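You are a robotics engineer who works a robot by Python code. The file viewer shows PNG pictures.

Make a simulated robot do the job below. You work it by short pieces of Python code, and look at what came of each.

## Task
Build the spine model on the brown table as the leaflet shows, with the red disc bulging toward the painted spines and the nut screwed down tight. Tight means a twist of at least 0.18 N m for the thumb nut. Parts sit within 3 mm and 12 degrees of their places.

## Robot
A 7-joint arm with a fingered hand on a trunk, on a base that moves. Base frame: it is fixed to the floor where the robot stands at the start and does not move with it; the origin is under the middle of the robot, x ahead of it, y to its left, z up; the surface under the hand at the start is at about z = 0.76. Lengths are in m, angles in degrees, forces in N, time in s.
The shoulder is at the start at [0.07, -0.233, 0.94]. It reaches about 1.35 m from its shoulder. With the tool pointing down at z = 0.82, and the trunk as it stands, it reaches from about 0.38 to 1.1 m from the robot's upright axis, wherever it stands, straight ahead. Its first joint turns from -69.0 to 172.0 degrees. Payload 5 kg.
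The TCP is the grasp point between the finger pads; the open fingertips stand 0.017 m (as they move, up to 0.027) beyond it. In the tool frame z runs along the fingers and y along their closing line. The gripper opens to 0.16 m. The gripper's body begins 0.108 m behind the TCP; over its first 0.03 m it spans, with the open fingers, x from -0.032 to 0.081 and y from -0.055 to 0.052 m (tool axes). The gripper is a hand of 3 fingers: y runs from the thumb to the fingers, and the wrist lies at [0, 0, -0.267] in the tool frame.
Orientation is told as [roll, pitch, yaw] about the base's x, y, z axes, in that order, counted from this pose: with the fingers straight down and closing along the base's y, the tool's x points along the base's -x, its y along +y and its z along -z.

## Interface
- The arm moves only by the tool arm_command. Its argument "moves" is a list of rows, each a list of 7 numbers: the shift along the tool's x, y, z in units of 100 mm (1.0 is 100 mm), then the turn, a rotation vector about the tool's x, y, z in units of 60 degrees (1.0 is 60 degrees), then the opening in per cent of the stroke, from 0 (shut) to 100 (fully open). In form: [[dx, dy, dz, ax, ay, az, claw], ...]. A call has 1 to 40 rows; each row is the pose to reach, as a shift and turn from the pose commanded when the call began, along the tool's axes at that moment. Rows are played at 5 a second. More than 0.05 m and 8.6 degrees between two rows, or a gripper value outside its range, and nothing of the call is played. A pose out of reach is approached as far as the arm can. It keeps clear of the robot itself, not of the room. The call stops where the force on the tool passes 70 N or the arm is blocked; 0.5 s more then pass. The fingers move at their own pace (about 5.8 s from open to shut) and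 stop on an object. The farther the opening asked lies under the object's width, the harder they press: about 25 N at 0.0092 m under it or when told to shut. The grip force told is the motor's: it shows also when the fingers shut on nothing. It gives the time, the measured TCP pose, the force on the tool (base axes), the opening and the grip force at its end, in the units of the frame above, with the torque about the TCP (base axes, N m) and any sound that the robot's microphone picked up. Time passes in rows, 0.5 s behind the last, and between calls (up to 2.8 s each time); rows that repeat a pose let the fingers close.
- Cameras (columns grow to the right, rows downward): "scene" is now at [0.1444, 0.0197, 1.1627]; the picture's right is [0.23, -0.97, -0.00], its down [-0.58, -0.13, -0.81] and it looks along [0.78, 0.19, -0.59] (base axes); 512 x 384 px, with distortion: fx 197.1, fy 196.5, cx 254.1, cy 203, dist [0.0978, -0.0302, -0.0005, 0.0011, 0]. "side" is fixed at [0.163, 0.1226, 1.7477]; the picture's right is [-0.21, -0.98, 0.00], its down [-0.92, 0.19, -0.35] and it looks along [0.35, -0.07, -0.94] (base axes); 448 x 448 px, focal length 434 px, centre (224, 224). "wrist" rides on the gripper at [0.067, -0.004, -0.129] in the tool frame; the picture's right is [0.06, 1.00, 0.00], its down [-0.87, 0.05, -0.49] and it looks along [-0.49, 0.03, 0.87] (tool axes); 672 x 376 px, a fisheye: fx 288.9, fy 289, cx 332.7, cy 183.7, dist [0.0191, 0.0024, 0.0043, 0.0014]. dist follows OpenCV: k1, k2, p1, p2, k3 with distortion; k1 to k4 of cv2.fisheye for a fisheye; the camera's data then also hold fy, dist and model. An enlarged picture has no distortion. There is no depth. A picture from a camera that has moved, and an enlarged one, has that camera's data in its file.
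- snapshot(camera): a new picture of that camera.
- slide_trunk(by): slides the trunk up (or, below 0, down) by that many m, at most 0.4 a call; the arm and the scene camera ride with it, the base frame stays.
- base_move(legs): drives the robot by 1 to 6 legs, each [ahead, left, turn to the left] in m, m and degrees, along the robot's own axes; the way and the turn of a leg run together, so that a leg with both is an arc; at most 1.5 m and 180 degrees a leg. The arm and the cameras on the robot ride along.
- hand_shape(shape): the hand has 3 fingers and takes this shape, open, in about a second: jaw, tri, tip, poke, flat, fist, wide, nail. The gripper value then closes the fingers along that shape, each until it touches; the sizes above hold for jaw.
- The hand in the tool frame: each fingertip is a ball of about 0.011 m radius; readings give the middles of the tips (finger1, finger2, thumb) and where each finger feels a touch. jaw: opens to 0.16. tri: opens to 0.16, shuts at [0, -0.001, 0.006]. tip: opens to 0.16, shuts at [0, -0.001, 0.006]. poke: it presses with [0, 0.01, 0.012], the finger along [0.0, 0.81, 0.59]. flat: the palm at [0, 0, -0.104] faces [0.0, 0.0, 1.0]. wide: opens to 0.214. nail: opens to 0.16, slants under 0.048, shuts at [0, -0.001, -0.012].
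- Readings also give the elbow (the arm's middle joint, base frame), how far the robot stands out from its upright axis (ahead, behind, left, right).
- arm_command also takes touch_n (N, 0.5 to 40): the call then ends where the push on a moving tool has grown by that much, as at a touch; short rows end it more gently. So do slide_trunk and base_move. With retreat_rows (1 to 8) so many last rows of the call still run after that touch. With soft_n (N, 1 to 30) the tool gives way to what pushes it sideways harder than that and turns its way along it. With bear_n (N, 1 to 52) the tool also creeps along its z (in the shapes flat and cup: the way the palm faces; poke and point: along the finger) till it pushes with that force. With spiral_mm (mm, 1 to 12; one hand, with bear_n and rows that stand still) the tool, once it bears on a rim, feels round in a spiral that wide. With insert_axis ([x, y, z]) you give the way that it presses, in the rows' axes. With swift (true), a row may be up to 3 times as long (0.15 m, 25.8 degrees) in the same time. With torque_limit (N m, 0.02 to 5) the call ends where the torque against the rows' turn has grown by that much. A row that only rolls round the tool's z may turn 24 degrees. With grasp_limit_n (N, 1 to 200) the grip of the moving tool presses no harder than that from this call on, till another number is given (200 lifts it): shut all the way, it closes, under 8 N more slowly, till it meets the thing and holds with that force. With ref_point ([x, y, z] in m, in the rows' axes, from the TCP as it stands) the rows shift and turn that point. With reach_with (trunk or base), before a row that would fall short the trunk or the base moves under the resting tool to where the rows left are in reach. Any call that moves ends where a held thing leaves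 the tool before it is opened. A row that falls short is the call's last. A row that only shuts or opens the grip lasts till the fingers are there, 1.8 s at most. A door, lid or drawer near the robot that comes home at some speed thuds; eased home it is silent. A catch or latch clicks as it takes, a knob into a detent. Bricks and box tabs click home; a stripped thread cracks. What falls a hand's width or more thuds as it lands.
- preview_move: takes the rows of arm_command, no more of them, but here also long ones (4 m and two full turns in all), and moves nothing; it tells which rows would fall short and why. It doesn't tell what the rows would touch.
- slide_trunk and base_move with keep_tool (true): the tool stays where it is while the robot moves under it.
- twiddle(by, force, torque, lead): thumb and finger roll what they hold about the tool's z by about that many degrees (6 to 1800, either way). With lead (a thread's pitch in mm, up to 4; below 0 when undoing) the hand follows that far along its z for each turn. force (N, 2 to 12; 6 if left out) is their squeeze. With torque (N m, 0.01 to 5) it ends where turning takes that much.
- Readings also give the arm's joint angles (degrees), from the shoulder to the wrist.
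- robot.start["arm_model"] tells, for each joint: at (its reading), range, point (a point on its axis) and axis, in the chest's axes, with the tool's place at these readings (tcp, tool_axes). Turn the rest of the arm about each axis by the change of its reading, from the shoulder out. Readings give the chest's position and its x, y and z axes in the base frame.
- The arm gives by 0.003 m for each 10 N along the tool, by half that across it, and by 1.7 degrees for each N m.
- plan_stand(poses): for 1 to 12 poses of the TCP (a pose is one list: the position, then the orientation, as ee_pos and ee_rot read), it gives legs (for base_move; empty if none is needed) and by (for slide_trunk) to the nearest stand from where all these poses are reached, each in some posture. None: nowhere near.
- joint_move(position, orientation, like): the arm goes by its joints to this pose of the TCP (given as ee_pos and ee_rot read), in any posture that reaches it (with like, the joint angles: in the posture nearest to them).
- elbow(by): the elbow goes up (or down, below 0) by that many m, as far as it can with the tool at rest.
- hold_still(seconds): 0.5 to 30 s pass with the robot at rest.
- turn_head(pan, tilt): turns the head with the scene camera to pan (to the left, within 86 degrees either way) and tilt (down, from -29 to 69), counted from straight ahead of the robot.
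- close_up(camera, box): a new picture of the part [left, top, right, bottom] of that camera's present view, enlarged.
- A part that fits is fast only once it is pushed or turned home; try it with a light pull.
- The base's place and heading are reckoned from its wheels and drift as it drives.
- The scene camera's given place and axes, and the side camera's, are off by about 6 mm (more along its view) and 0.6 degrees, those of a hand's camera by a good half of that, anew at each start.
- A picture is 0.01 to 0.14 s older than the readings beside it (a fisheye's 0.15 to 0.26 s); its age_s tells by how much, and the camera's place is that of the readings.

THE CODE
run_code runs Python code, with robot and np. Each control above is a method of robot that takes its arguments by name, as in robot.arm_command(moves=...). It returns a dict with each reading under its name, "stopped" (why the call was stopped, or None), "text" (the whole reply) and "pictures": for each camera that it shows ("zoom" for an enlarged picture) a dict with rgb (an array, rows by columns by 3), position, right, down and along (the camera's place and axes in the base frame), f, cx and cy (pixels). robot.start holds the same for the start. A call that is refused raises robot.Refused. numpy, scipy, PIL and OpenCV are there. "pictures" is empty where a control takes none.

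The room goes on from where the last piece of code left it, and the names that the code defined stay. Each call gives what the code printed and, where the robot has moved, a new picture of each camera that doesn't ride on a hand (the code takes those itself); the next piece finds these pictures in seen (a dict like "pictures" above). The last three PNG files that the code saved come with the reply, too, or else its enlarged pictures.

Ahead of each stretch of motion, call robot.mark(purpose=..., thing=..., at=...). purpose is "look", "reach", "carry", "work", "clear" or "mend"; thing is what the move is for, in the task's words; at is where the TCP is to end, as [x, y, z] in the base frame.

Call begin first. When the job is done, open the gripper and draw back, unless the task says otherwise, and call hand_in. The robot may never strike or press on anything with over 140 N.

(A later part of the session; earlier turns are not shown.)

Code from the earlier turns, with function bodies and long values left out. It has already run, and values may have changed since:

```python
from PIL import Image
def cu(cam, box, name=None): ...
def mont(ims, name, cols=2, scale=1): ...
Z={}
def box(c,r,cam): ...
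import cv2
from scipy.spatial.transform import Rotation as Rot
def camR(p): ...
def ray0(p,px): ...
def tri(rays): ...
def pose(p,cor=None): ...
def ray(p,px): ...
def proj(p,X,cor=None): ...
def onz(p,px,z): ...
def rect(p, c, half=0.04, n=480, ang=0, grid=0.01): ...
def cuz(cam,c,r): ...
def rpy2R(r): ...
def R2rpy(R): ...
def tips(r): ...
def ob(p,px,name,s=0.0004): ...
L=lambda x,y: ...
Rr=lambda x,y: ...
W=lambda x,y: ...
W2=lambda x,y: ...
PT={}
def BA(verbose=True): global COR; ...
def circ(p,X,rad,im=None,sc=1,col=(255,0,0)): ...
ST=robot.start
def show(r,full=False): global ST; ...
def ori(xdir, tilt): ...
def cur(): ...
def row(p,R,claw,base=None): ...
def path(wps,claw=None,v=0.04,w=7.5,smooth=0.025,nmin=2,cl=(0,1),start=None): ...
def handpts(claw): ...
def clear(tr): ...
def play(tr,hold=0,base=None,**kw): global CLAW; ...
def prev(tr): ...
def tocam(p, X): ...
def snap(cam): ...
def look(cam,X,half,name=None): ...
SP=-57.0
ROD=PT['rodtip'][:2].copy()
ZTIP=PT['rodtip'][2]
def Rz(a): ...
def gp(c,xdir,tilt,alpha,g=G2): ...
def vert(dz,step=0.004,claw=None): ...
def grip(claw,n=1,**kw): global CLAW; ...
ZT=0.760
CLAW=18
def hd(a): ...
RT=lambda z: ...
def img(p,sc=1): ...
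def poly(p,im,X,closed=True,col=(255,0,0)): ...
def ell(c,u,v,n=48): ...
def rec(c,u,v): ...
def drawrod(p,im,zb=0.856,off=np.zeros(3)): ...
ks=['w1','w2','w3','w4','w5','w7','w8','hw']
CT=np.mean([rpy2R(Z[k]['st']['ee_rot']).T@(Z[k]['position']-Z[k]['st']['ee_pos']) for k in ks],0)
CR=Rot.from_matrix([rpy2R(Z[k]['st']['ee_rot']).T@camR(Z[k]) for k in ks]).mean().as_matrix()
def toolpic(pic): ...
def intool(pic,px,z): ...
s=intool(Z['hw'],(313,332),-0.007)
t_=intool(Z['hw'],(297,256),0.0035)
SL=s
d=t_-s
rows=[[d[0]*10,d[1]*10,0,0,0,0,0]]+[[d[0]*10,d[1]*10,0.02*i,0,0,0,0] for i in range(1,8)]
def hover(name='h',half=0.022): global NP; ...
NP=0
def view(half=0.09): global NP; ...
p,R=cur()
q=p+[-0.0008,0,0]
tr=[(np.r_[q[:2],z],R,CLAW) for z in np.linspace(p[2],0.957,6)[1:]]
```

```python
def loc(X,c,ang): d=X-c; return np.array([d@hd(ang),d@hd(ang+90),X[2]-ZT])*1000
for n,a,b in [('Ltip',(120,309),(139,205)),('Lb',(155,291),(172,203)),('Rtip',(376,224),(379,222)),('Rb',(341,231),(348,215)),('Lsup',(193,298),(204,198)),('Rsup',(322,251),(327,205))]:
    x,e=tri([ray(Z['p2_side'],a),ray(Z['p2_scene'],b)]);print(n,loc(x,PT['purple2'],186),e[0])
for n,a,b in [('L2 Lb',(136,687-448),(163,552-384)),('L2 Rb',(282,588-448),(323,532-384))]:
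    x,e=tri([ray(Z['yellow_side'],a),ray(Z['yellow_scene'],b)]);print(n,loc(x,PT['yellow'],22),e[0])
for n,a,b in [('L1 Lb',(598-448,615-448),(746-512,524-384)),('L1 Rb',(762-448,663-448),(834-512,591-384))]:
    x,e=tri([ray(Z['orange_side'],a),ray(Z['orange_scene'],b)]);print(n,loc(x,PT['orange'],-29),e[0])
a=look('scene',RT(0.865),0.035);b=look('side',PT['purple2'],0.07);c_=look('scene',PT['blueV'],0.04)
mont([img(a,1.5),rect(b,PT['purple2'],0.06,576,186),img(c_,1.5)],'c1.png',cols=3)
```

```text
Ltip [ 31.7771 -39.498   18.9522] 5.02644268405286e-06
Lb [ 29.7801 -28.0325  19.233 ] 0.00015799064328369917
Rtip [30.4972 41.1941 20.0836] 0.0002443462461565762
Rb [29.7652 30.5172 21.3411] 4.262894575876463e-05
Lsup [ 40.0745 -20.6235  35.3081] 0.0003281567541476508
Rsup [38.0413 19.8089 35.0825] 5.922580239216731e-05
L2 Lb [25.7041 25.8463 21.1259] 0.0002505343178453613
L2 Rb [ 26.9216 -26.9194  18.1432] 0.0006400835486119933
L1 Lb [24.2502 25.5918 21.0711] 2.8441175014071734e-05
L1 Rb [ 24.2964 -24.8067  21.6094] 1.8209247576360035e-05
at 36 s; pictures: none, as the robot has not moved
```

View /workdir/runs/start0/c1.png

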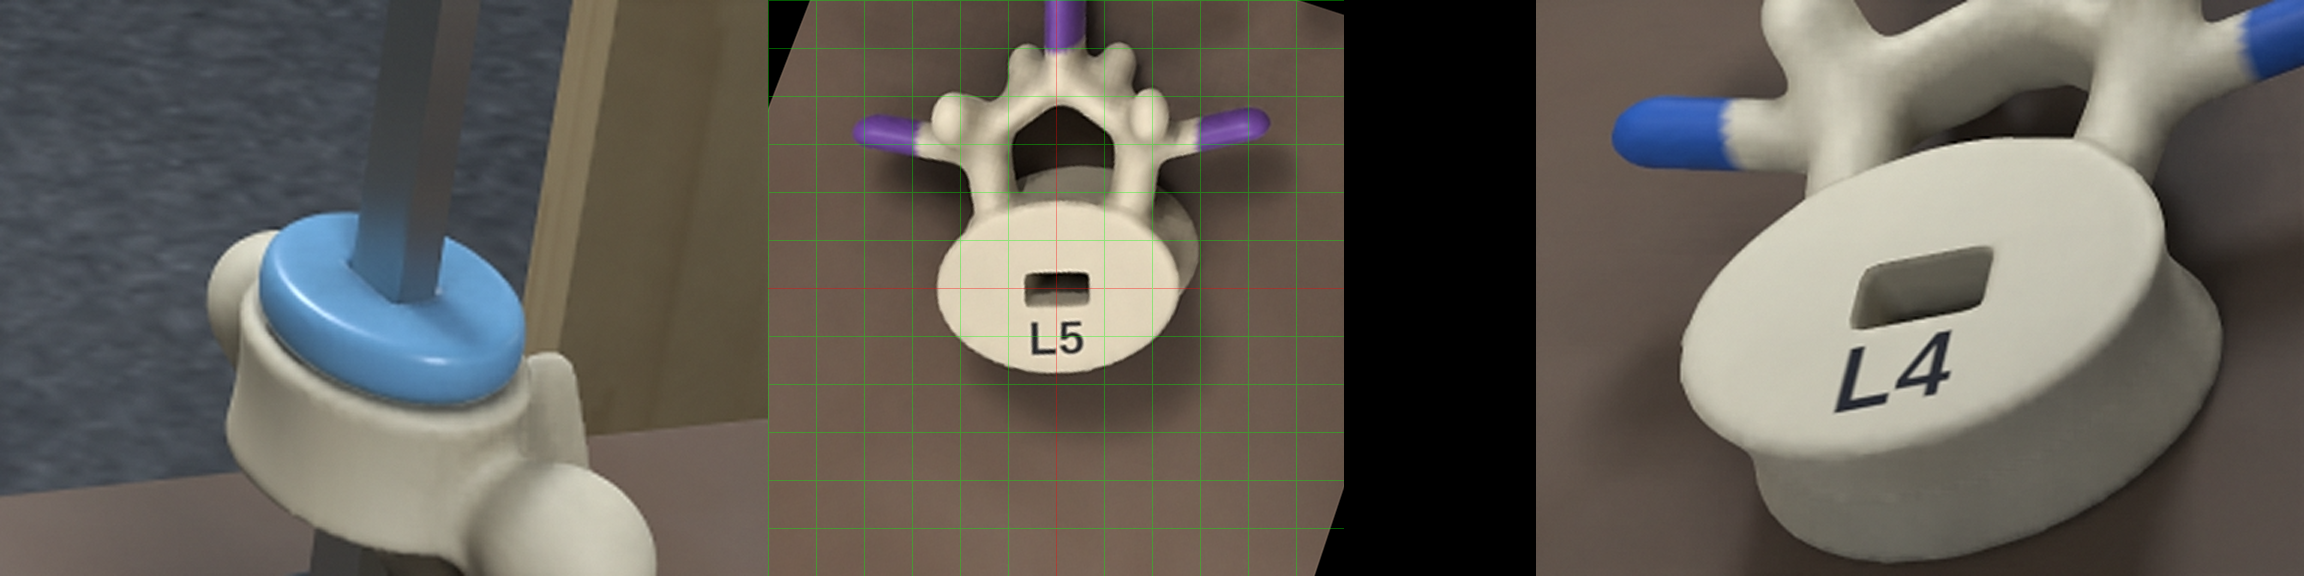

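```python
from scipy.optimize import brentq
def vgrasp(a,b,rho):
    # frame: X toward spines, Y toward finger side (mm). returns TCP offset (X,Y), width, rear finger X, thumb X
    th=np.linspace(0,2*np.pi,2000);E=np.c_[b*np.cos(th),a*np.sin(th)]
    r=np.radians(rho);yv=np.array([-np.sin(r),np.cos(r)]);xv=np.array([np.cos(r),np.sin(r)])
    ex,ey=E@xv,E@yv
    def top(x,rad,sg):
        m=abs(ex-x)<rad;return sg*np.max(sg*ey[m]+np.sqrt(rad**2-(ex[m]-x)**2))
    s=brentq(lambda s:top(s+15,11,1)-top(s-15,11,1),-6,6)
    yf=top(s+15,11,1);yt=top(s,12,-1);ym=(yf-11+yt+12)/2
    return s*xv+ym*yv,yf-yt-23.4,((s+15)*xv+yf*yv),(s*xv+yt*yv)
VD={'purple':(25,18,29.8),'blueV':(24.1,17.2,28.4),'green':(23.3,16.5,27),'yellow':(22.4,15.8,25.9),'orange':(21.5,15,24.4)}
for k,(a,b,x) in VD.items():
    for rho in (8,10,12,14):
        o,w,f,t_=vgrasp(a,b,rho);print(k,rho,o.round(1),round(w,1),'clear finger',round(x-3.5-11-f[0],1),'thumb',round(x+0.8-3.5-12-t_[0],1))
def vpose(k,c,spine,rho,camside,z):
    o,w,f,t_=vgrasp(*VD[k][:2],rho)
    xdir=spine-rho if camside=='spine' else spine+180+rho
    fs=spine-90 if camside=='spine' else spine+90
    p=np.array(c)+hd(spine)*o[0]/1000+hd(fs)*o[1]/1000;p[2]=z
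    return p,ori(xdir,0)
g,Rg=vpose('purple',PT['purple2'],186.5,9,'spine',0.825)
p,R=cur()
tr=path([(p+0.07*hd(212),R),(g+[0.02,0,0.05],Rg),(g,Rg)],claw=35,v=0.035,smooth=0.02)
if prev(tr):
    robot.mark(purpose='reach',thing='purple vertebra',at=[g[0],g[1],0.764])
    play(tr);print(g)
    a=look('wrist',PT['purple2'],0.065,'w10')
    mont([circ(a,PT['purple2'],0.001),rect(a,PT['purple2'],0.056,672,186.5)],'c2.png')
```

```text
purple 8 [ 1.8 -2.2] 44.1 clear finger 3.3 thumb 8.5
purple 10 [ 2.2 -2. ] 43.9 clear finger 4.1 thumb 7.0
purple 12 [ 2.6 -1.8] 43.7 clear finger 4.9 thumb 5.4
purple 14 [ 3.  -1.5] 43.4 clear finger 5.7 thumb 3.9
blueV 8 [ 1.8 -2.3] 42.2 clear finger 1.8 thumb 7.3
blueV 10 [ 2.2 -2.1] 42.0 clear finger 2.5 thumb 5.8
blueV 12 [ 2.6 -1.9] 41.7 clear finger 3.3 thumb 4.3
blueV 14 [ 2.9 -1.6] 41.4 clear finger 4.1 thumb 2.8
green 8 [ 1.7 -2.4] 40.4 clear finger 0.3 thumb 6.0
green 10 [ 2.2 -2.2] 40.2 clear finger 1.0 thumb 4.5
green 12 [ 2.5 -2. ] 40.0 clear finger 1.8 thumb 3.1
green 14 [ 2.9 -1.7] 39.7 clear finger 2.5 thumb 1.6
yellow 8 [ 1.7 -2.5] 38.5 clear finger -0.9 thumb 5.1
yellow 10 [ 2.1 -2.3] 38.3 clear finger -0.2 thumb 3.7
yellow 12 [ 2.5 -2.1] 38.0 clear finger 0.5 thumb 2.2
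yellow 14 [ 2.8 -1.8] 37.8 clear finger 1.3 thumb 0.8
orange 8 [ 1.7 -2.6] 36.4 clear finger -2.5 thumb 3.8
orange 10 [ 2.1 -2.4] 36.3 clear finger -1.9 thumb 2.4
orange 12 [ 2.5 -2.2] 36.0 clear finger -1.1 thumb 1.0
orange 14 [ 2.8 -2. ] 35.8 clear finger -0.4 thumb -0.4
11 rows; clear rod/leaflet/table [-0.0111  0.0468  0.047 ] reach ok
t 38.7 pos [0.5021, -0.0474, 0.8237] rot [-0.1, 0.1, -2.2] F [-0.5, 0.1, -0.4] T [-0.01, 0.04, -0.01] w 0.0561 g 0.1 stop None 
  q [137.7, 27.3, -109.4, 133.1, -63.5, 32.9, 108.4] tips [[0.0154, 0.039, -0.0055], [-0.0151, 0.0396, -0.0052], [0.0002, -0.0399, -0.0069]]
  | joints allow a turn about the tool's z of: [60.0, -280.0]
[ 0.503  -0.0459  0.825 ]
at 39 s; pictures: scene, side, c2.png
```

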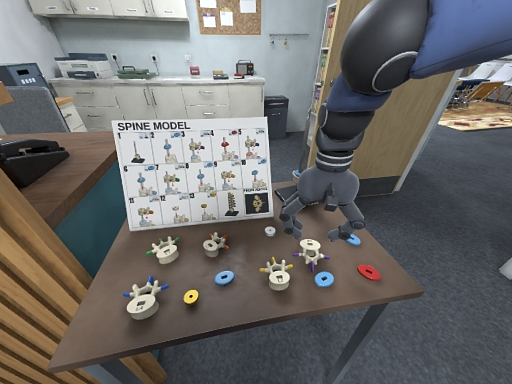

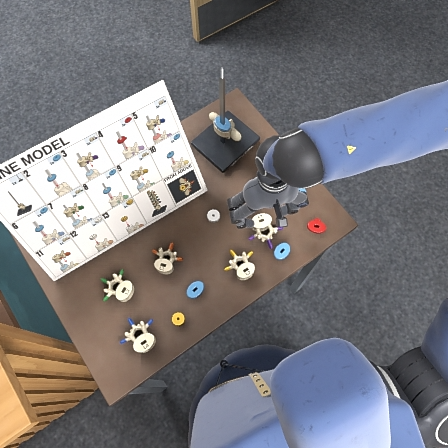

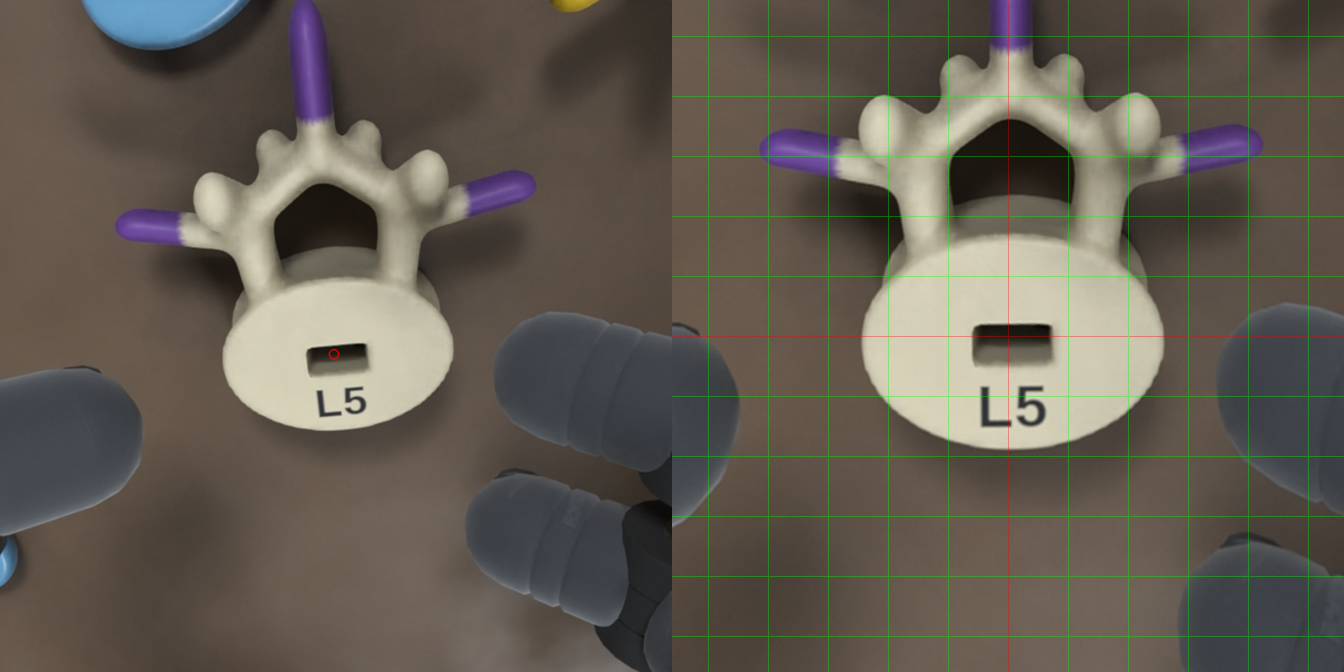

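```python
def eepic(pic):
    q=dict(pic);p,R=np.array(pic['st']['ee_pos']),rpy2R(pic['st']['ee_rot']);q['position']=p+R@CT;q['R0']=R@CR;return q
def handpts(claw):
    h=max(claw,13)*0.0008+0.011;S=[]
    for x,sg in((0.015,1),(-0.015,1),(0,-1)):
        for a in np.linspace(0,1,7): S.append((x,sg*((1-a)*h+a*0.04+0.035*np.sin(np.pi*a**0.7)),-0.012-0.095*a,0.012+0.003*a))
    for z in(-0.142,-0.175):
        for y in(-0.025,0,0.025):S.append((0,y,z,0.035))
    for x in(-0.02,0.02):
        for y in(-0.04,-0.02,0,0.02,0.04):S.append((x,y,-0.122,0.013))
    S+= [(0.067,0,-0.135,0.02),(0.067,0,-0.16,0.02),(0,0,-0.22,0.045),(0,0,-0.267,0.06)]
    return np.array(S)
c=onz(eepic(Z['w10']),(337.5,360),0.7873);print(c)
g,Rg=vpose('purple',c,186.7,9,'spine',0.7685)
tr=path([(g+[0,0,0.035],Rg),(g,Rg)],claw=33,v=0.015,smooth=0.005)
tr.append((g-[0,0,0.003],Rg,30))
play(tr)
a=look('wrist',c,0.06)
if not ST['stopped'] and 'touch' not in ST: grip(0,2,grasp_limit_n=10)
b=look('wrist',c,0.06,'w11')
mont([img(a),img(b)],'c3.png')
```

```text
[ 0.505  -0.0429  0.7873]
t 40.6 pos [0.5032, -0.0455, 0.7654] rot [0.2, -0.2, -2.8] F [1.3, -0.1, -0.6] T [-0.01, -0.01, 0.0] w 0.051 g 1.4 stop None 
  q [133.2, 26.0, -111.8, 135.1, -61.6, 25.7, 110.9] tips [[0.0156, 0.0353, -0.0085], [-0.0155, 0.0347, -0.0094], [0.0001, -0.0357, -0.0101]]
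  | joints allow a turn about the tool's z of: [60.0, -280.0]
t 41.8 pos [0.5032, -0.0455, 0.7653] rot [0.2, -0.3, -2.8] F [-0.2, 0.2, -0.2] T [0.0, -0.02, -0.04] w 0.0408 g 9.7 stop None 
  q [133.2, 26.0, -111.8, 135.1, -61.6, 25.7, 110.9] tips [[0.0145, 0.0312, -0.0115], [-0.0147, 0.032, -0.0119], [-0.0004, -0.0312, -0.0144]]
  | mean force: [0.0, 0.08, -0.08]
  | touch: [[0.009, 0.025, -0.0112], [-0.0094, 0.0256, -0.0102], [-0.0005, -0.0205, -0.0131]]
  | joints allow a turn about the tool's z of: [60.0, -280.0]
at 42 s; pictures: scene, side, c3.png
```

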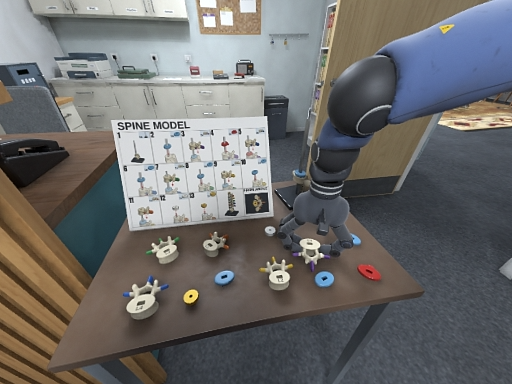

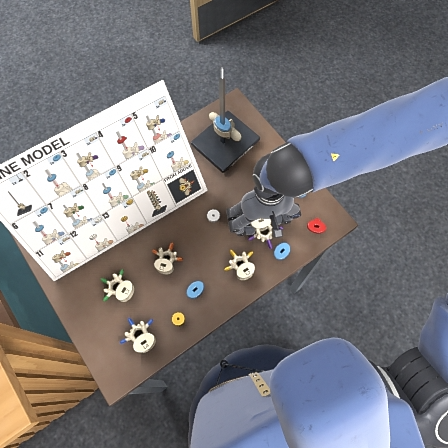

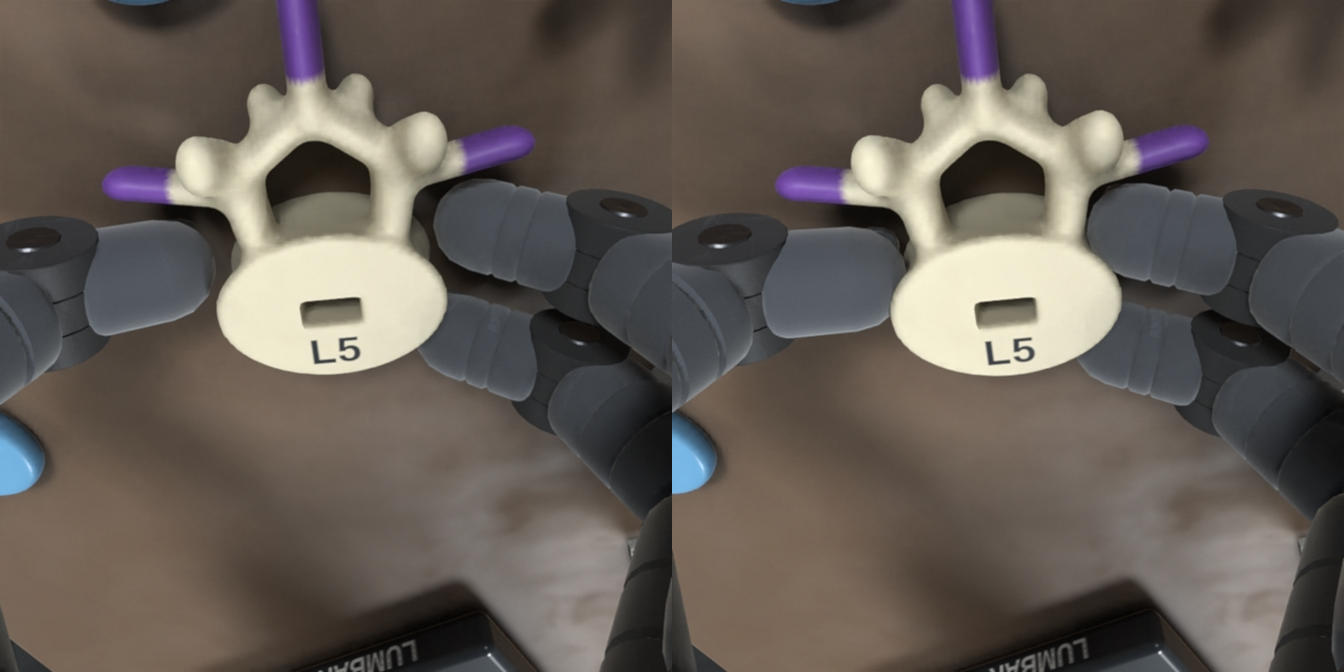

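```python
p,R=cur()
SL=intool(Z['w11'],(334,313.5),p[2]-0.7873);print(SL)
HP=0.0273
Rv=ori(360+SP-9,0)
tgt=RT(ZTIP+HP+0.009)-Rv@SL
tr=path([(p+[0,0,0.05],R),([0.63,-0.03,1.085],ori(265,0)),(tgt+[0,0,0.022],Rv),(tgt,Rv)],v=0.035,smooth=0.02)
print(np.array([t[0] for t in tr[-8:]]))
if prev(tr):
    robot.mark(purpose='carry',thing='purple vertebra',at=[tgt[0],tgt[1],0.957])
    play(tr);print(tgt)
def vhover(name='h'):
    global NP;NP+=1
    p,R=cur();c=p+R@SL
    a=look('wrist',c-[0,0,0.02],0.055,name+'w');b=look('scene',RT(ZTIP+0.012),0.04,name+'s');s_=look('side',RT(ZTIP),0.06,name+'d')
    ims=[]
    for q,sc in((b,1.75),(s_,1.5)):
        im=img(q,sc)
        poly(q,im,ell(RT(ZTIP-0.002),hd(0)*0.003,hd(90)*0.003))
        poly(q,im,rec(c,hd(SP)*0.0036,hd(SP+90)*0.0066),col=(0,255,0));poly(q,im,[c,c-[0,0,0.06]],col=(0,255,0))
        for dz in(0,HP): poly(q,im,ell(c-[0,0,dz],hd(SP)*AB[1]/1000,hd(SP+90)*AB[0]/1000),col=(0,255,0))
        ims.append(im)
    e=eepic(a)
    Image.fromarray(np.concatenate([drawrod(e,img(a),ZS),rect(e,c,0.048,672,SP)],1)).save(f'hw{NP}.png')
    Image.fromarray(np.concatenate(ims,1)).save(f'hs{NP}.png')
AB=VD['purple'];ZS=0.867
vhover()
```

```text
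[-0.0027  0.0033 -0.022 ]
[[ 0.6094 -0.0325  1.0411]
 [ 0.6209 -0.0309  1.0632]
 [ 0.6371 -0.0277  1.08  ]
 [ 0.6621 -0.0214  1.0865]
 [ 0.691  -0.0137  1.0886]
 [ 0.7202 -0.0058  1.0891]
 [ 0.7386 -0.0009  1.0802]
 [ 0.7434  0.0004  1.0697]]
19 rows; clear rod/leaflet/table [0.0162 0.1081 0.0168] reach ok
t 46.1 pos [0.7453, 0.0031, 1.0692] rot [0.3, -0.3, 114.3] F [0.3, 0.4, -0.3] T [0.01, -0.01, 0.0] w 0.0403 g 10.0 stop None 
  q [151.4, 5.6, -132.8, 84.2, -67.2, 63.7, -47.0] tips [[0.0145, 0.0312, -0.0115], [-0.0147, 0.032, -0.0119], [0.0003, -0.0307, -0.0134]]
  | touch: [[0.0085, 0.0251, -0.0111], [-0.009, 0.0261, -0.0092], [-0.0012, -0.0207, -0.0138]]
  | joints allow a turn about the tool's z of: [220.0, -140.0]
[0.7434 0.0004 1.0697]
at 46 s; pictures: scene, side, hw4.png, hs4.png
```

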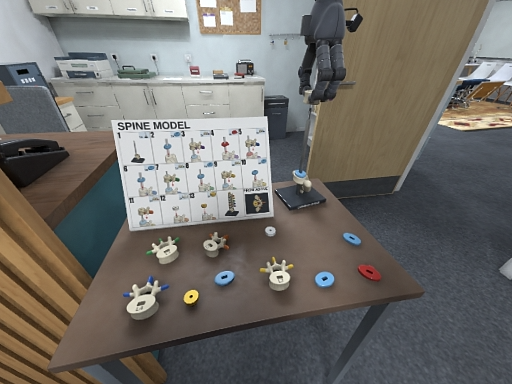

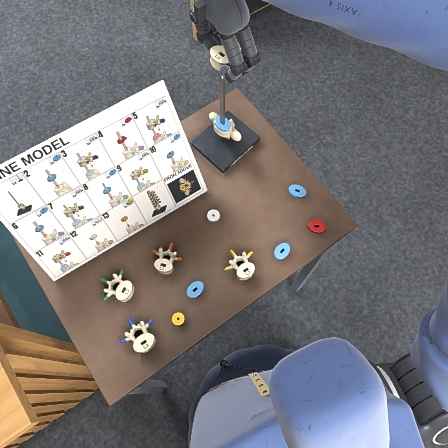

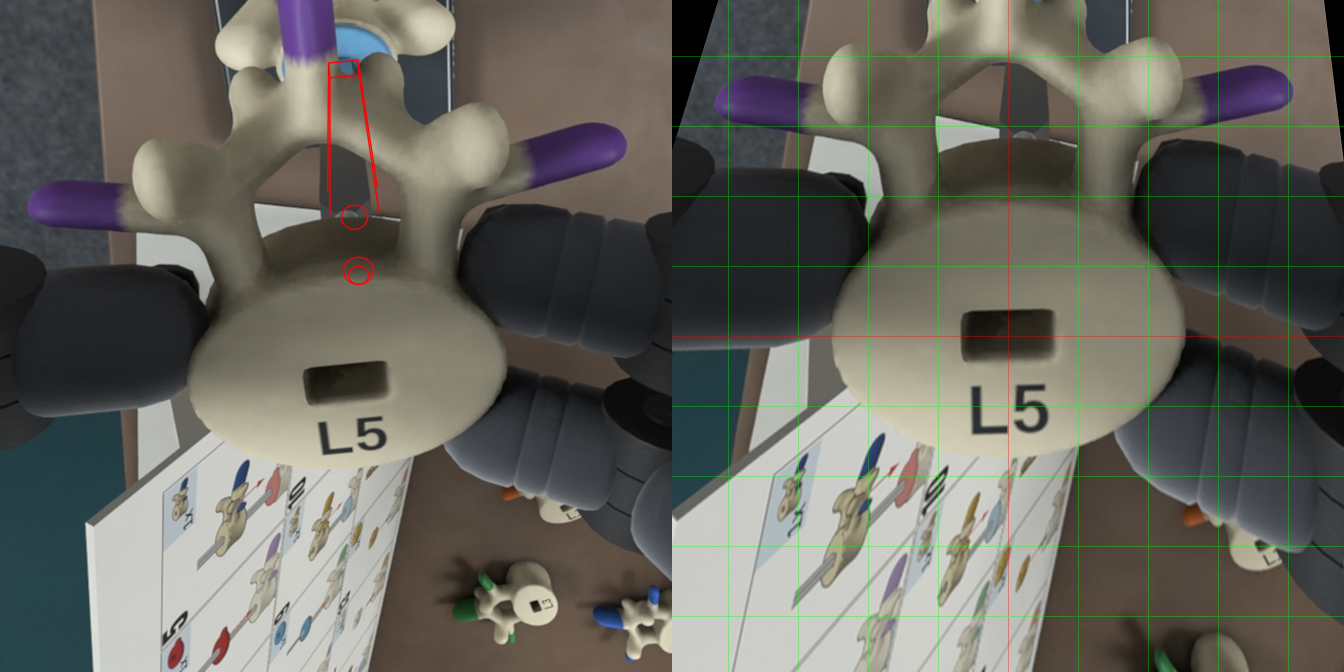

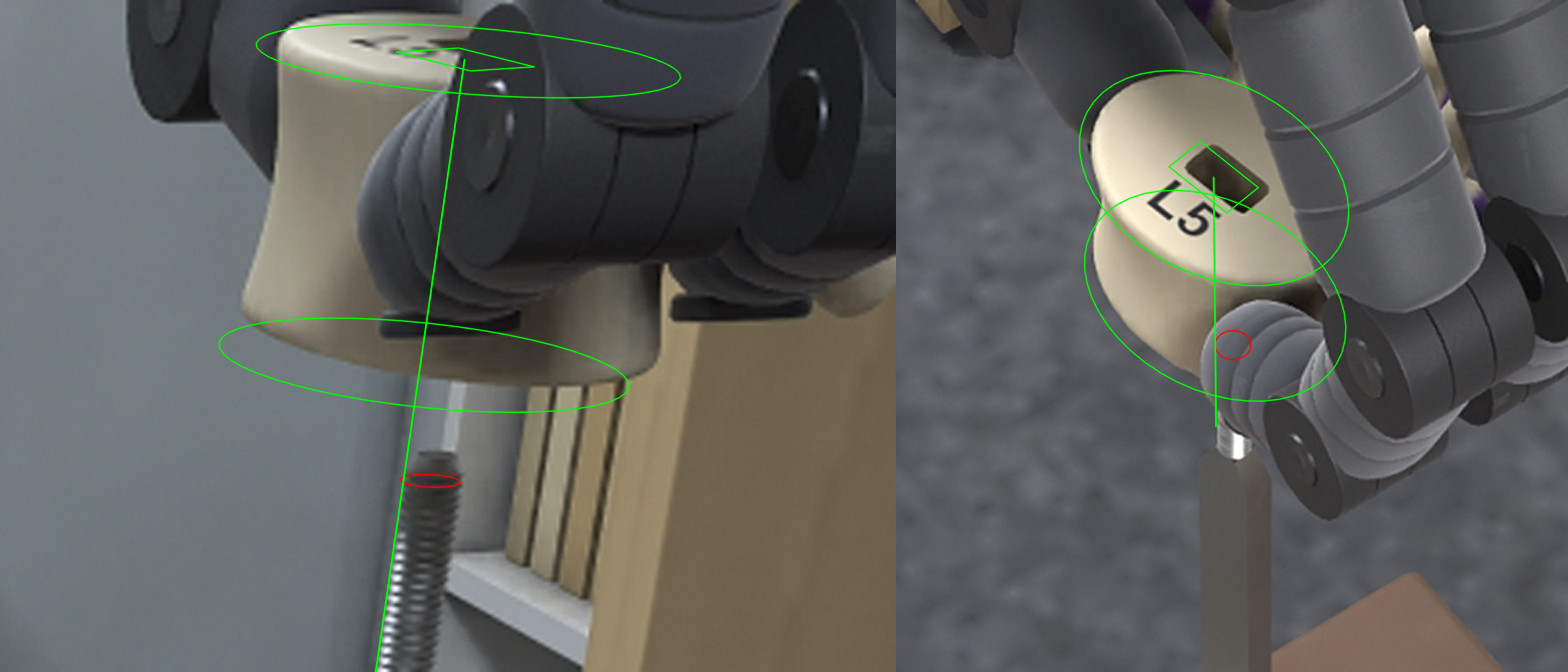

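```python
def resamp(a,b):
    s=b['f']/a['f'];M=np.array([[s,0,b['cx']-s*a['cx']],[0,s,b['cy']-s*a['cy']]])
    return cv2.warpAffine(img(a),M,b['rgb'].shape[1::-1],flags=cv2.INTER_CUBIC)
def cmpw(a,b,name):
    A=resamp(a,b);e=cv2.Canny(cv2.GaussianBlur(A,(0,0),1.2),30,70);B=np.clip(img(b)*1.3,0,255).astype('uint8');B[e>0]=(255,0,0)
    Image.fromarray(cv2.resize(B,None,fx=1.5,fy=1.5)).save(name)
cmpw(Z['w11'],Z['hw'],'c4.png')
for k,px in (('w11',(334,313.5)),('hw',(346,383))): print(intool(Z[k],px,-0.022))
for k,px in (('w11',(308,80)),('hw',(311,63))): print(intool(Z[k],px,-0.015))
```

```text
[-0.0027  0.0033 -0.022 ]
[-0.0026  0.0032 -0.022 ]
[ 0.0451 -0.0049 -0.015 ]
[ 0.0448 -0.0048 -0.015 ]
at 46 s; pictures: c4.png
```

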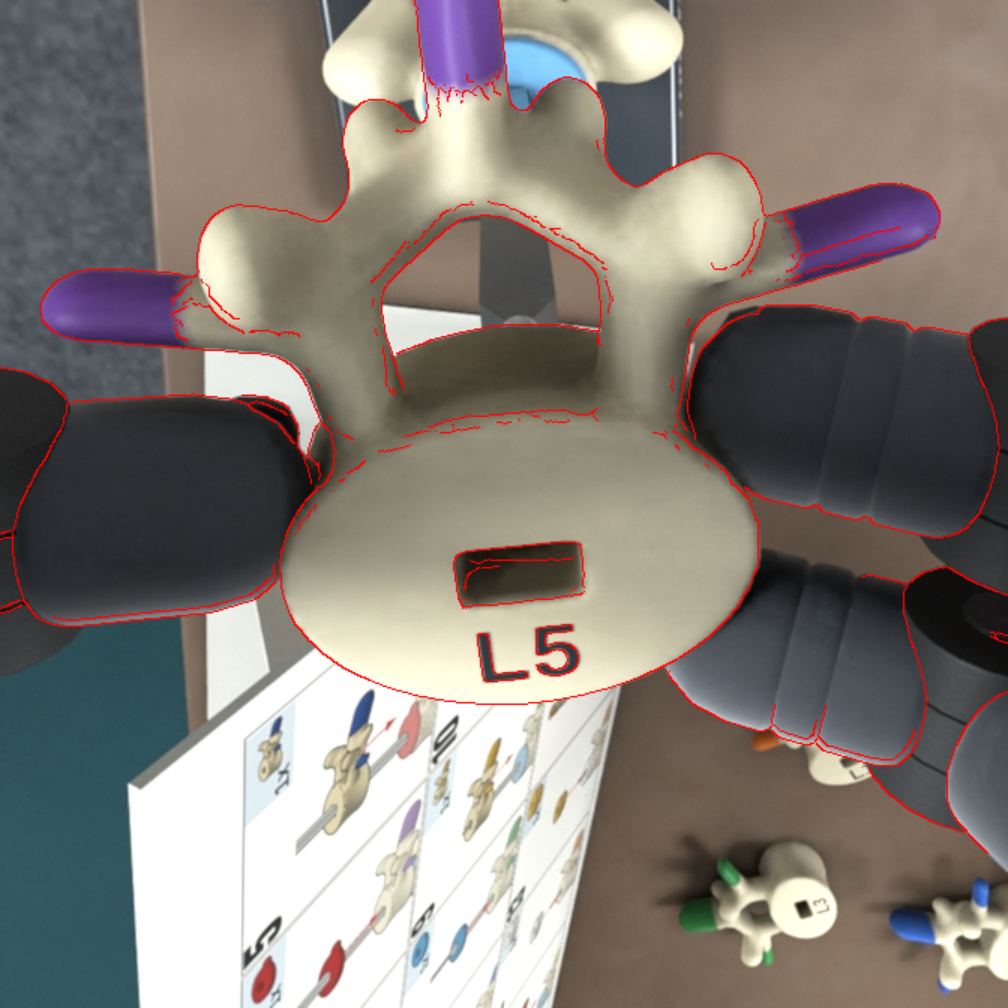

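```python
def thread(dxy,dyaw,zend,touch=4,pre=0.003):
    p,R=cur();c=p+R@SL;R2=Rz(dyaw)@R;q=c+dxy-R2@SL
    zs=[p[2]-pre]+list(np.linspace(p[2]-pre,zend,int(np.ceil((p[2]-pre-zend)/0.005))+1)[1:])
    return play([(np.r_[q[:2],z],R2,CLAW) for z in zs],touch_n=touch)
thread(-0.0015*hd(33)-0.0005*hd(303),-0.9,0.957)
view(0.11)
```

```text
t 51.0 pos [0.7437, 0.0008, 0.9564] rot [0.3, 0.1, 113.5] F [0.5, 0.1, -1.6] T [0.0, 0.01, -0.05] w 0.0401 g 9.1 stop None 
  q [144.1, 10.7, -127.4, 93.5, -63.7, 51.2, -36.6] tips [[0.0145, 0.0312, -0.0115], [-0.0146, 0.0313, -0.0128], [0.0003, -0.0307, -0.0134]]
  | touch: [[0.0088, 0.0248, -0.0093], [-0.0096, 0.0249, -0.009], [-0.0006, -0.0211, -0.0139]]
  | joints allow a turn about the tool's z of: [210.0, -150.0]
at 51 s; pictures: scene, side, v5.png
```

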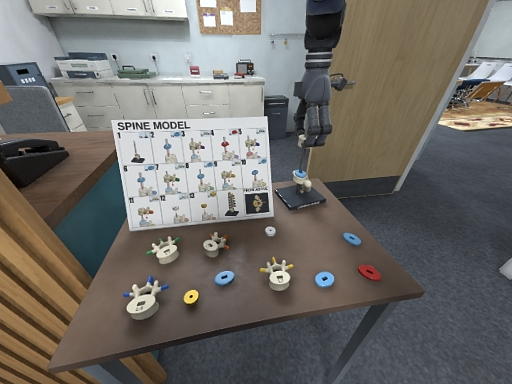

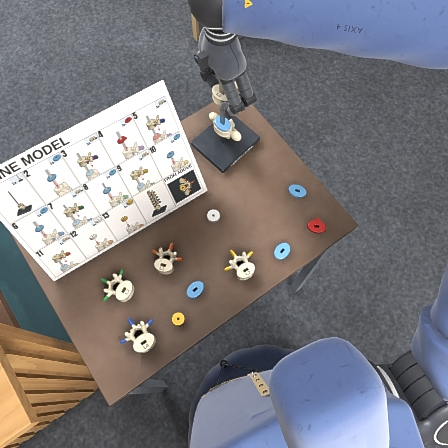

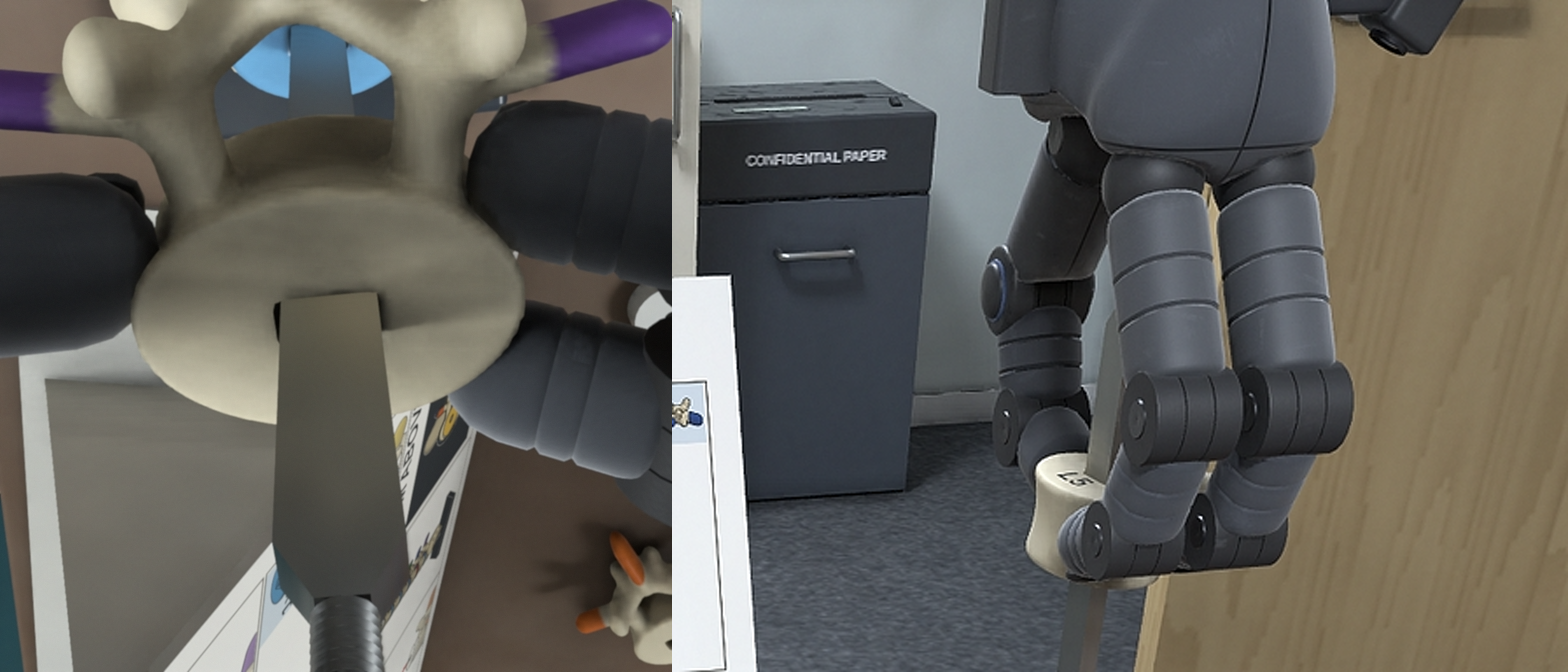

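```python
robot.mark(purpose='clear',thing='purple vertebra',at=list(cur()[0]+0.07*hd(293)))
grip(36,1)
a=look('scene',RT(0.88),0.05);b=look('side',PT['red'],0.04,'red2');c_=look('scene',PT['red'],0.03)
mont([img(a,1.5),rect(b,PT['red'],0.036,576,-24),img(c_,1.5)],'c5.png',cols=2)
p,R=cur()
g=np.r_[PT['red'][:2],0.815]+0.0015*hd(-24);Rg=ori(66,0)
tr=path([(p+0.04*hd(293)+[0,0,0.008],R),(p+0.10*hd(280)+[0,0,0.005],ori(305,0)),(g+[0.02,0,0.04],ori(418,0)),(g,Rg)],claw=27,v=0.035,smooth=0.015)
prev(tr)
seq=[(g,Rg),(g-[0,0,0.055],Rg),((0.66,-0.06,1.07),ori(400,0)),(RT(1.07),ori(393,0)),(RT(0.957),ori(393,0)),((0.65,-0.05,0.96),ori(393,0)),((0.4,0.15,0.88),ori(380,0)),((0.285,0.27,0.82),ori(374,0)),((0.285,0.27,0.765),ori(374,0))]
print(robot.preview_move(moves=[row(a,b,30) for a,b,_ in tr[::4]]+[row(a,b,30) for a,b in seq])['text'])
```

```text
t 52.4 pos [0.7435, 0.0009, 0.9569] rot [0.3, 0.1, 113.5] F [-0.8, 0.0, 0.2] T [0.01, -0.01, 0.0] w 0.0572 g 0.1 stop None 
  q [144.1, 10.6, -127.4, 93.5, -63.7, 51.2, -36.6] tips [[0.0161, 0.0391, -0.0044], [-0.0148, 0.04, -0.0036], [0.0, -0.0407, -0.0045]]
  | mean force: [0.03, 0.07, -0.29]
  | joints allow a turn about the tool's z of: [210.0, -150.0]
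  | heard: thud
22 rows; clear rod/leaflet/table [0.0066 0.0971 0.055 ] reach ok
every row is in reach
fingertips at the last pose, as now bent (base frame): [[0.31, 0.238, 0.768], [0.281, 0.23, 0.768], [0.277, 0.312, 0.77]]
at 52 s; pictures: scene, side, c5.png
```

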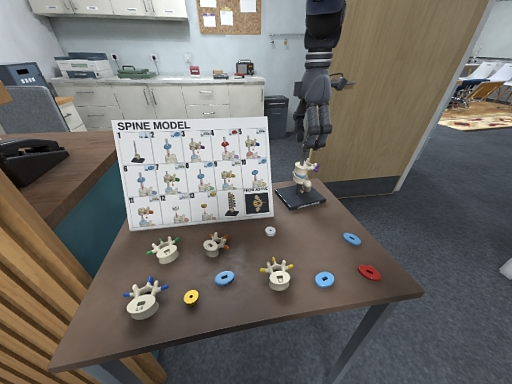

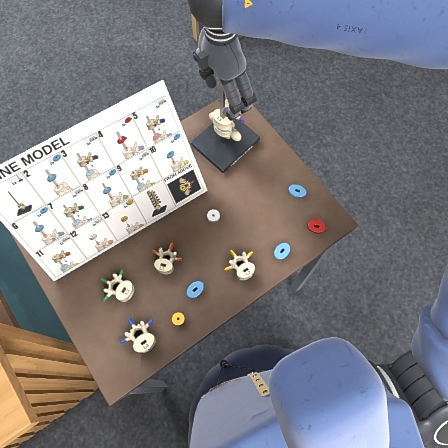

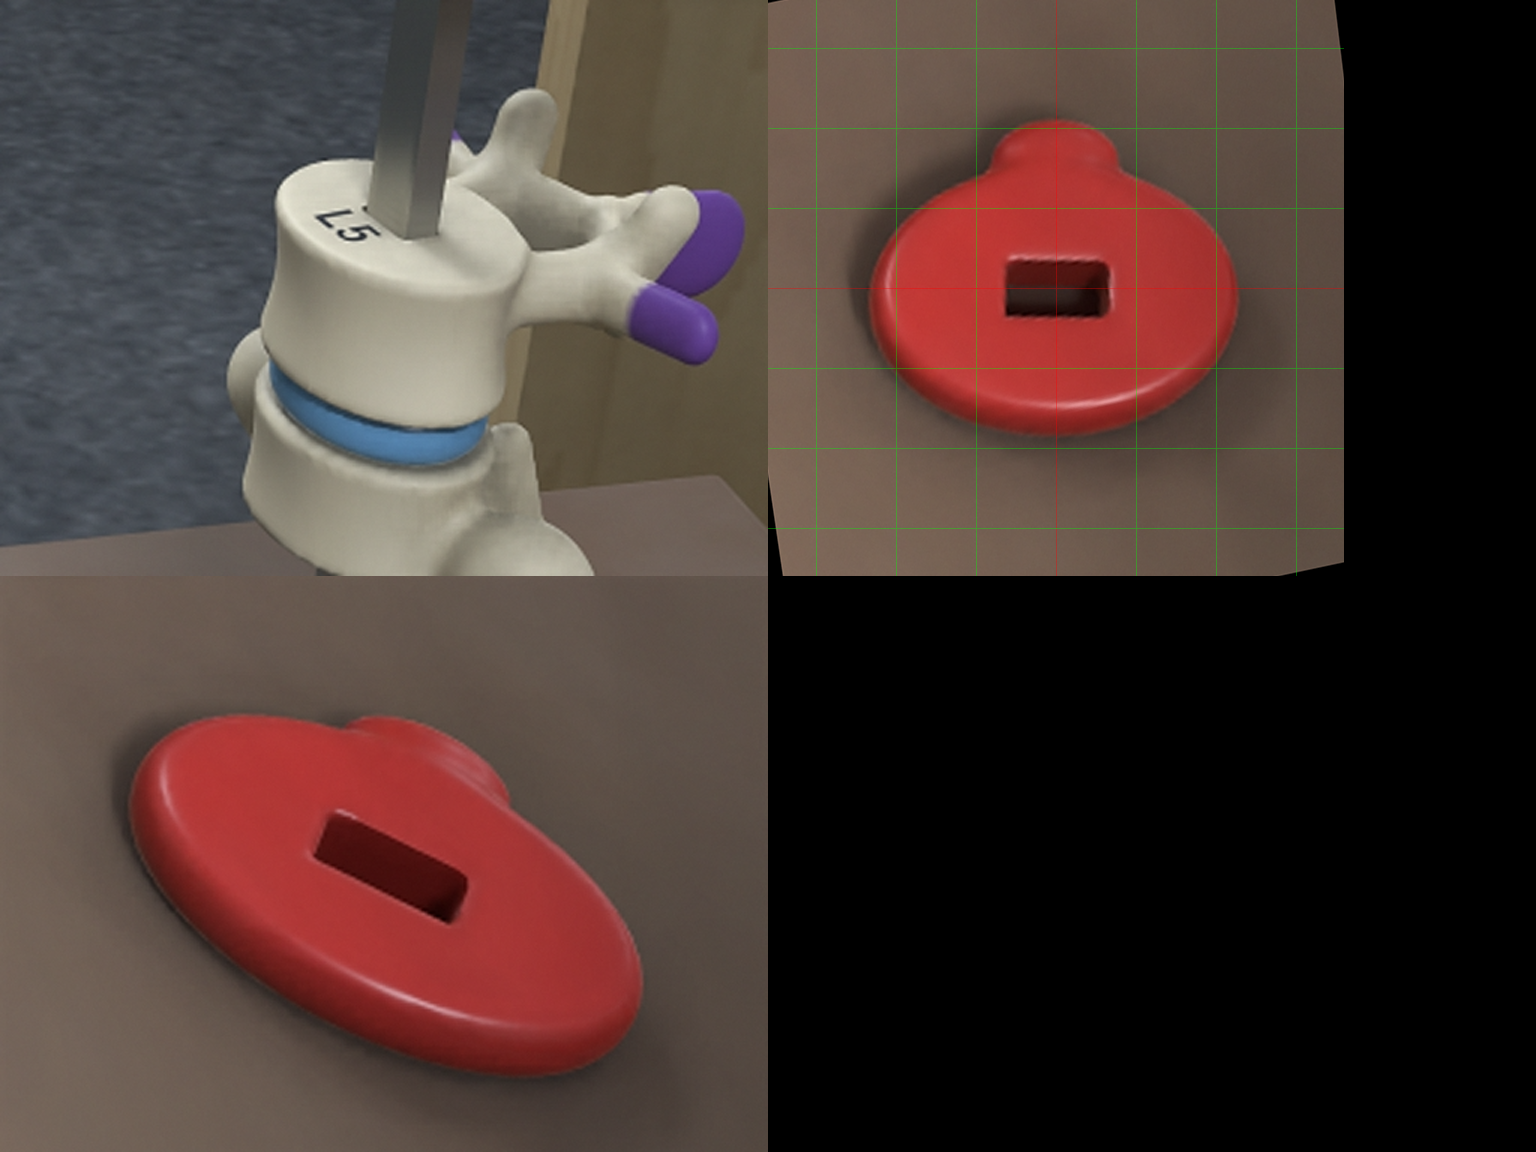

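```python
robot.mark(purpose='reach',thing='red disc',at=[g[0],g[1],0.761])
play(tr);print(g)
def above(c,ang,half=0.035,name='ab'):
    global NP;NP+=1
    a=look('wrist',c,half*1.4,name)
    Image.fromarray(np.concatenate([img(a),rect(eepic(a),c,half,672,ang)],1)).save(f'ab{NP}.png')
above(PT['red'],-24,0.0336)
```

```text
t 57.2 pos [0.4683, -0.1722, 0.8138] rot [-0.1, 0.1, -114.2] F [0.2, -0.6, 0.8] T [0.02, 0.02, 0.01] w 0.0431 g 0.0 stop None 
  q [145.2, 40.3, -118.5, 141.7, -64.0, 32.6, -147.4] tips [[0.0153, 0.0327, -0.0124], [-0.016, 0.0325, -0.0118], [-0.0001, -0.0338, -0.0124]]
  | joints allow a turn about the tool's z of: [320.0, -20.0]
[ 0.4701 -0.1735  0.815 ]
at 57 s; pictures: scene, side, ab6.png
```

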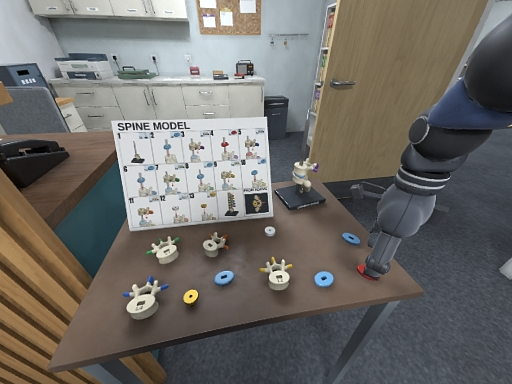

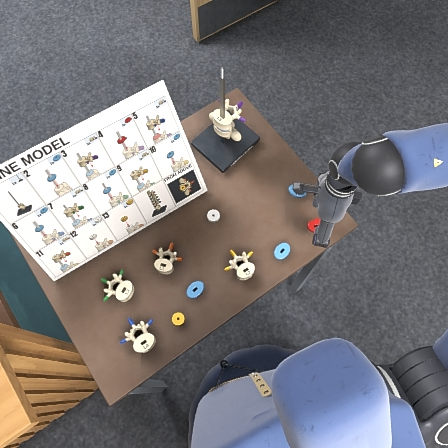

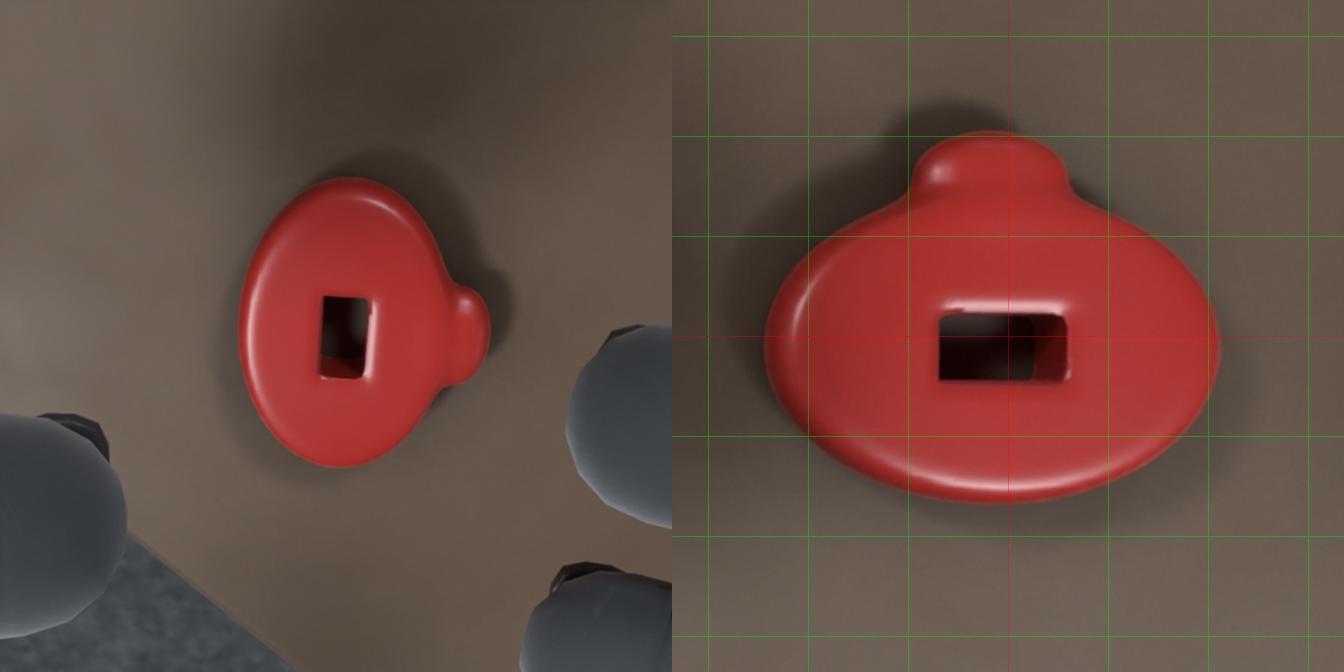

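```python
def pickdisc(px,xdir,off=(0.001,0.0015),ztop=0.7695):
    c=onz(eepic(Z['ab']),px,ztop);R=ori(xdir,0);g=c+R@[off[0],off[1],0];print('target',g)
    play(path([([g[0],g[1],0.785],R),([g[0],g[1],0.7635],R)],v=0.015,smooth=0.004))
    show(robot.arm_command(moves=[[0,0,0,0,0,0,CLAW]]*3,bear_n=3))
    a=look('wrist',c,0.04,'g0')
    grip(0,3,grasp_limit_n=5,bear_n=3)
    b=look('wrist',c,0.04,'g1')
    return a,b
a,b=pickdisc((345,337),66)
ims=[img(a),img(b)]
if 0.017<ST['width']<0.032:
    robot.mark(purpose='carry',thing='red disc',at=[ROD[0],ROD[1],0.957])
    play(vert(0.032,0.008))
    p,R=cur();ims.append(img(look('wrist',p+[0,0,0.007],0.04,'g2')))
mont(ims,'c6.png',cols=3)
```

```text
target [ 0.4698 -0.172   0.7695]
t 58.7 pos [0.4715, -0.1702, 0.7643] rot [0.0, 0.2, -113.9] F [0.1, 0.5, -0.2] T [0.0, -0.02, 0.03] w 0.0431 g 0.1 stop None 
  q [140.5, 39.5, -120.3, 143.5, -62.5, 25.6, -146.2] tips [[0.0153, 0.0327, -0.0124], [-0.016, 0.0325, -0.0118], [-0.0001, -0.0338, -0.0124]]
  | joints allow a turn about the tool's z of: [310.0, -20.0]
t 59.5 pos [0.4727, -0.171, 0.7627] rot [0.0, 0.3, -113.9] F [0.0, -0.1, 0.5] T [0.02, 0.0, -0.02] w 0.0431 g 0.1 stop None 
  q [140.3, 39.5, -120.4, 143.5, -62.5, 25.2, -146.3] tips [[0.0153, 0.0327, -0.0124], [-0.016, 0.0325, -0.0118], [-0.0001, -0.0338, -0.0124]]
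  | mean force: [-0.34, 0.1, -0.27]
  | joints allow a turn about the tool's z of: [310.0, -20.0]
t 61.7 pos [0.4726, -0.171, 0.7622] rot [0.0, 0.3, -113.9] F [0.5, 0.8, 2.1] T [0.0, 0.05, 0.01] w 0.022 g 5.0 stop None 
  q [140.2, 39.5, -120.4, 143.5, -62.5, 25.2, -146.3] tips [[0.0147, 0.0205, -0.012], [-0.0155, 0.02, -0.0107], [0.0, -0.0251, -0.0132]]
  | mean force: [0.03, 0.31, 3.47]
  | touch: [[0.0104, 0.0129, -0.0043], [-0.0107, 0.0143, -0.0031], [-0.0013, -0.0175, -0.0082]]
  | joints allow a turn about the tool's z of: [310.0, -20.0]
t 62.9 pos [0.4702, -0.1705, 0.7929] rot [0.0, 0.3, -113.9] F [-0.4, -0.2, -0.1] T [0.01, -0.02, 0.01] w 0.0213 g 4.9 stop None 
  q [142.7, 40.2, -118.5, 142.4, -63.8, 29.5, -147.0] tips [[0.0147, 0.0205, -0.012], [-0.0155, 0.02, -0.0107], [0.0, -0.0251, -0.0132]]
  | touch: [[0.0086, 0.013, -0.0013], [-0.0101, 0.0141, -0.0023], [-0.0011, -0.017, -0.0032]]
  | joints allow a turn about the tool's z of: [320.0, -20.0]
at 63 s; pictures: scene, side
```

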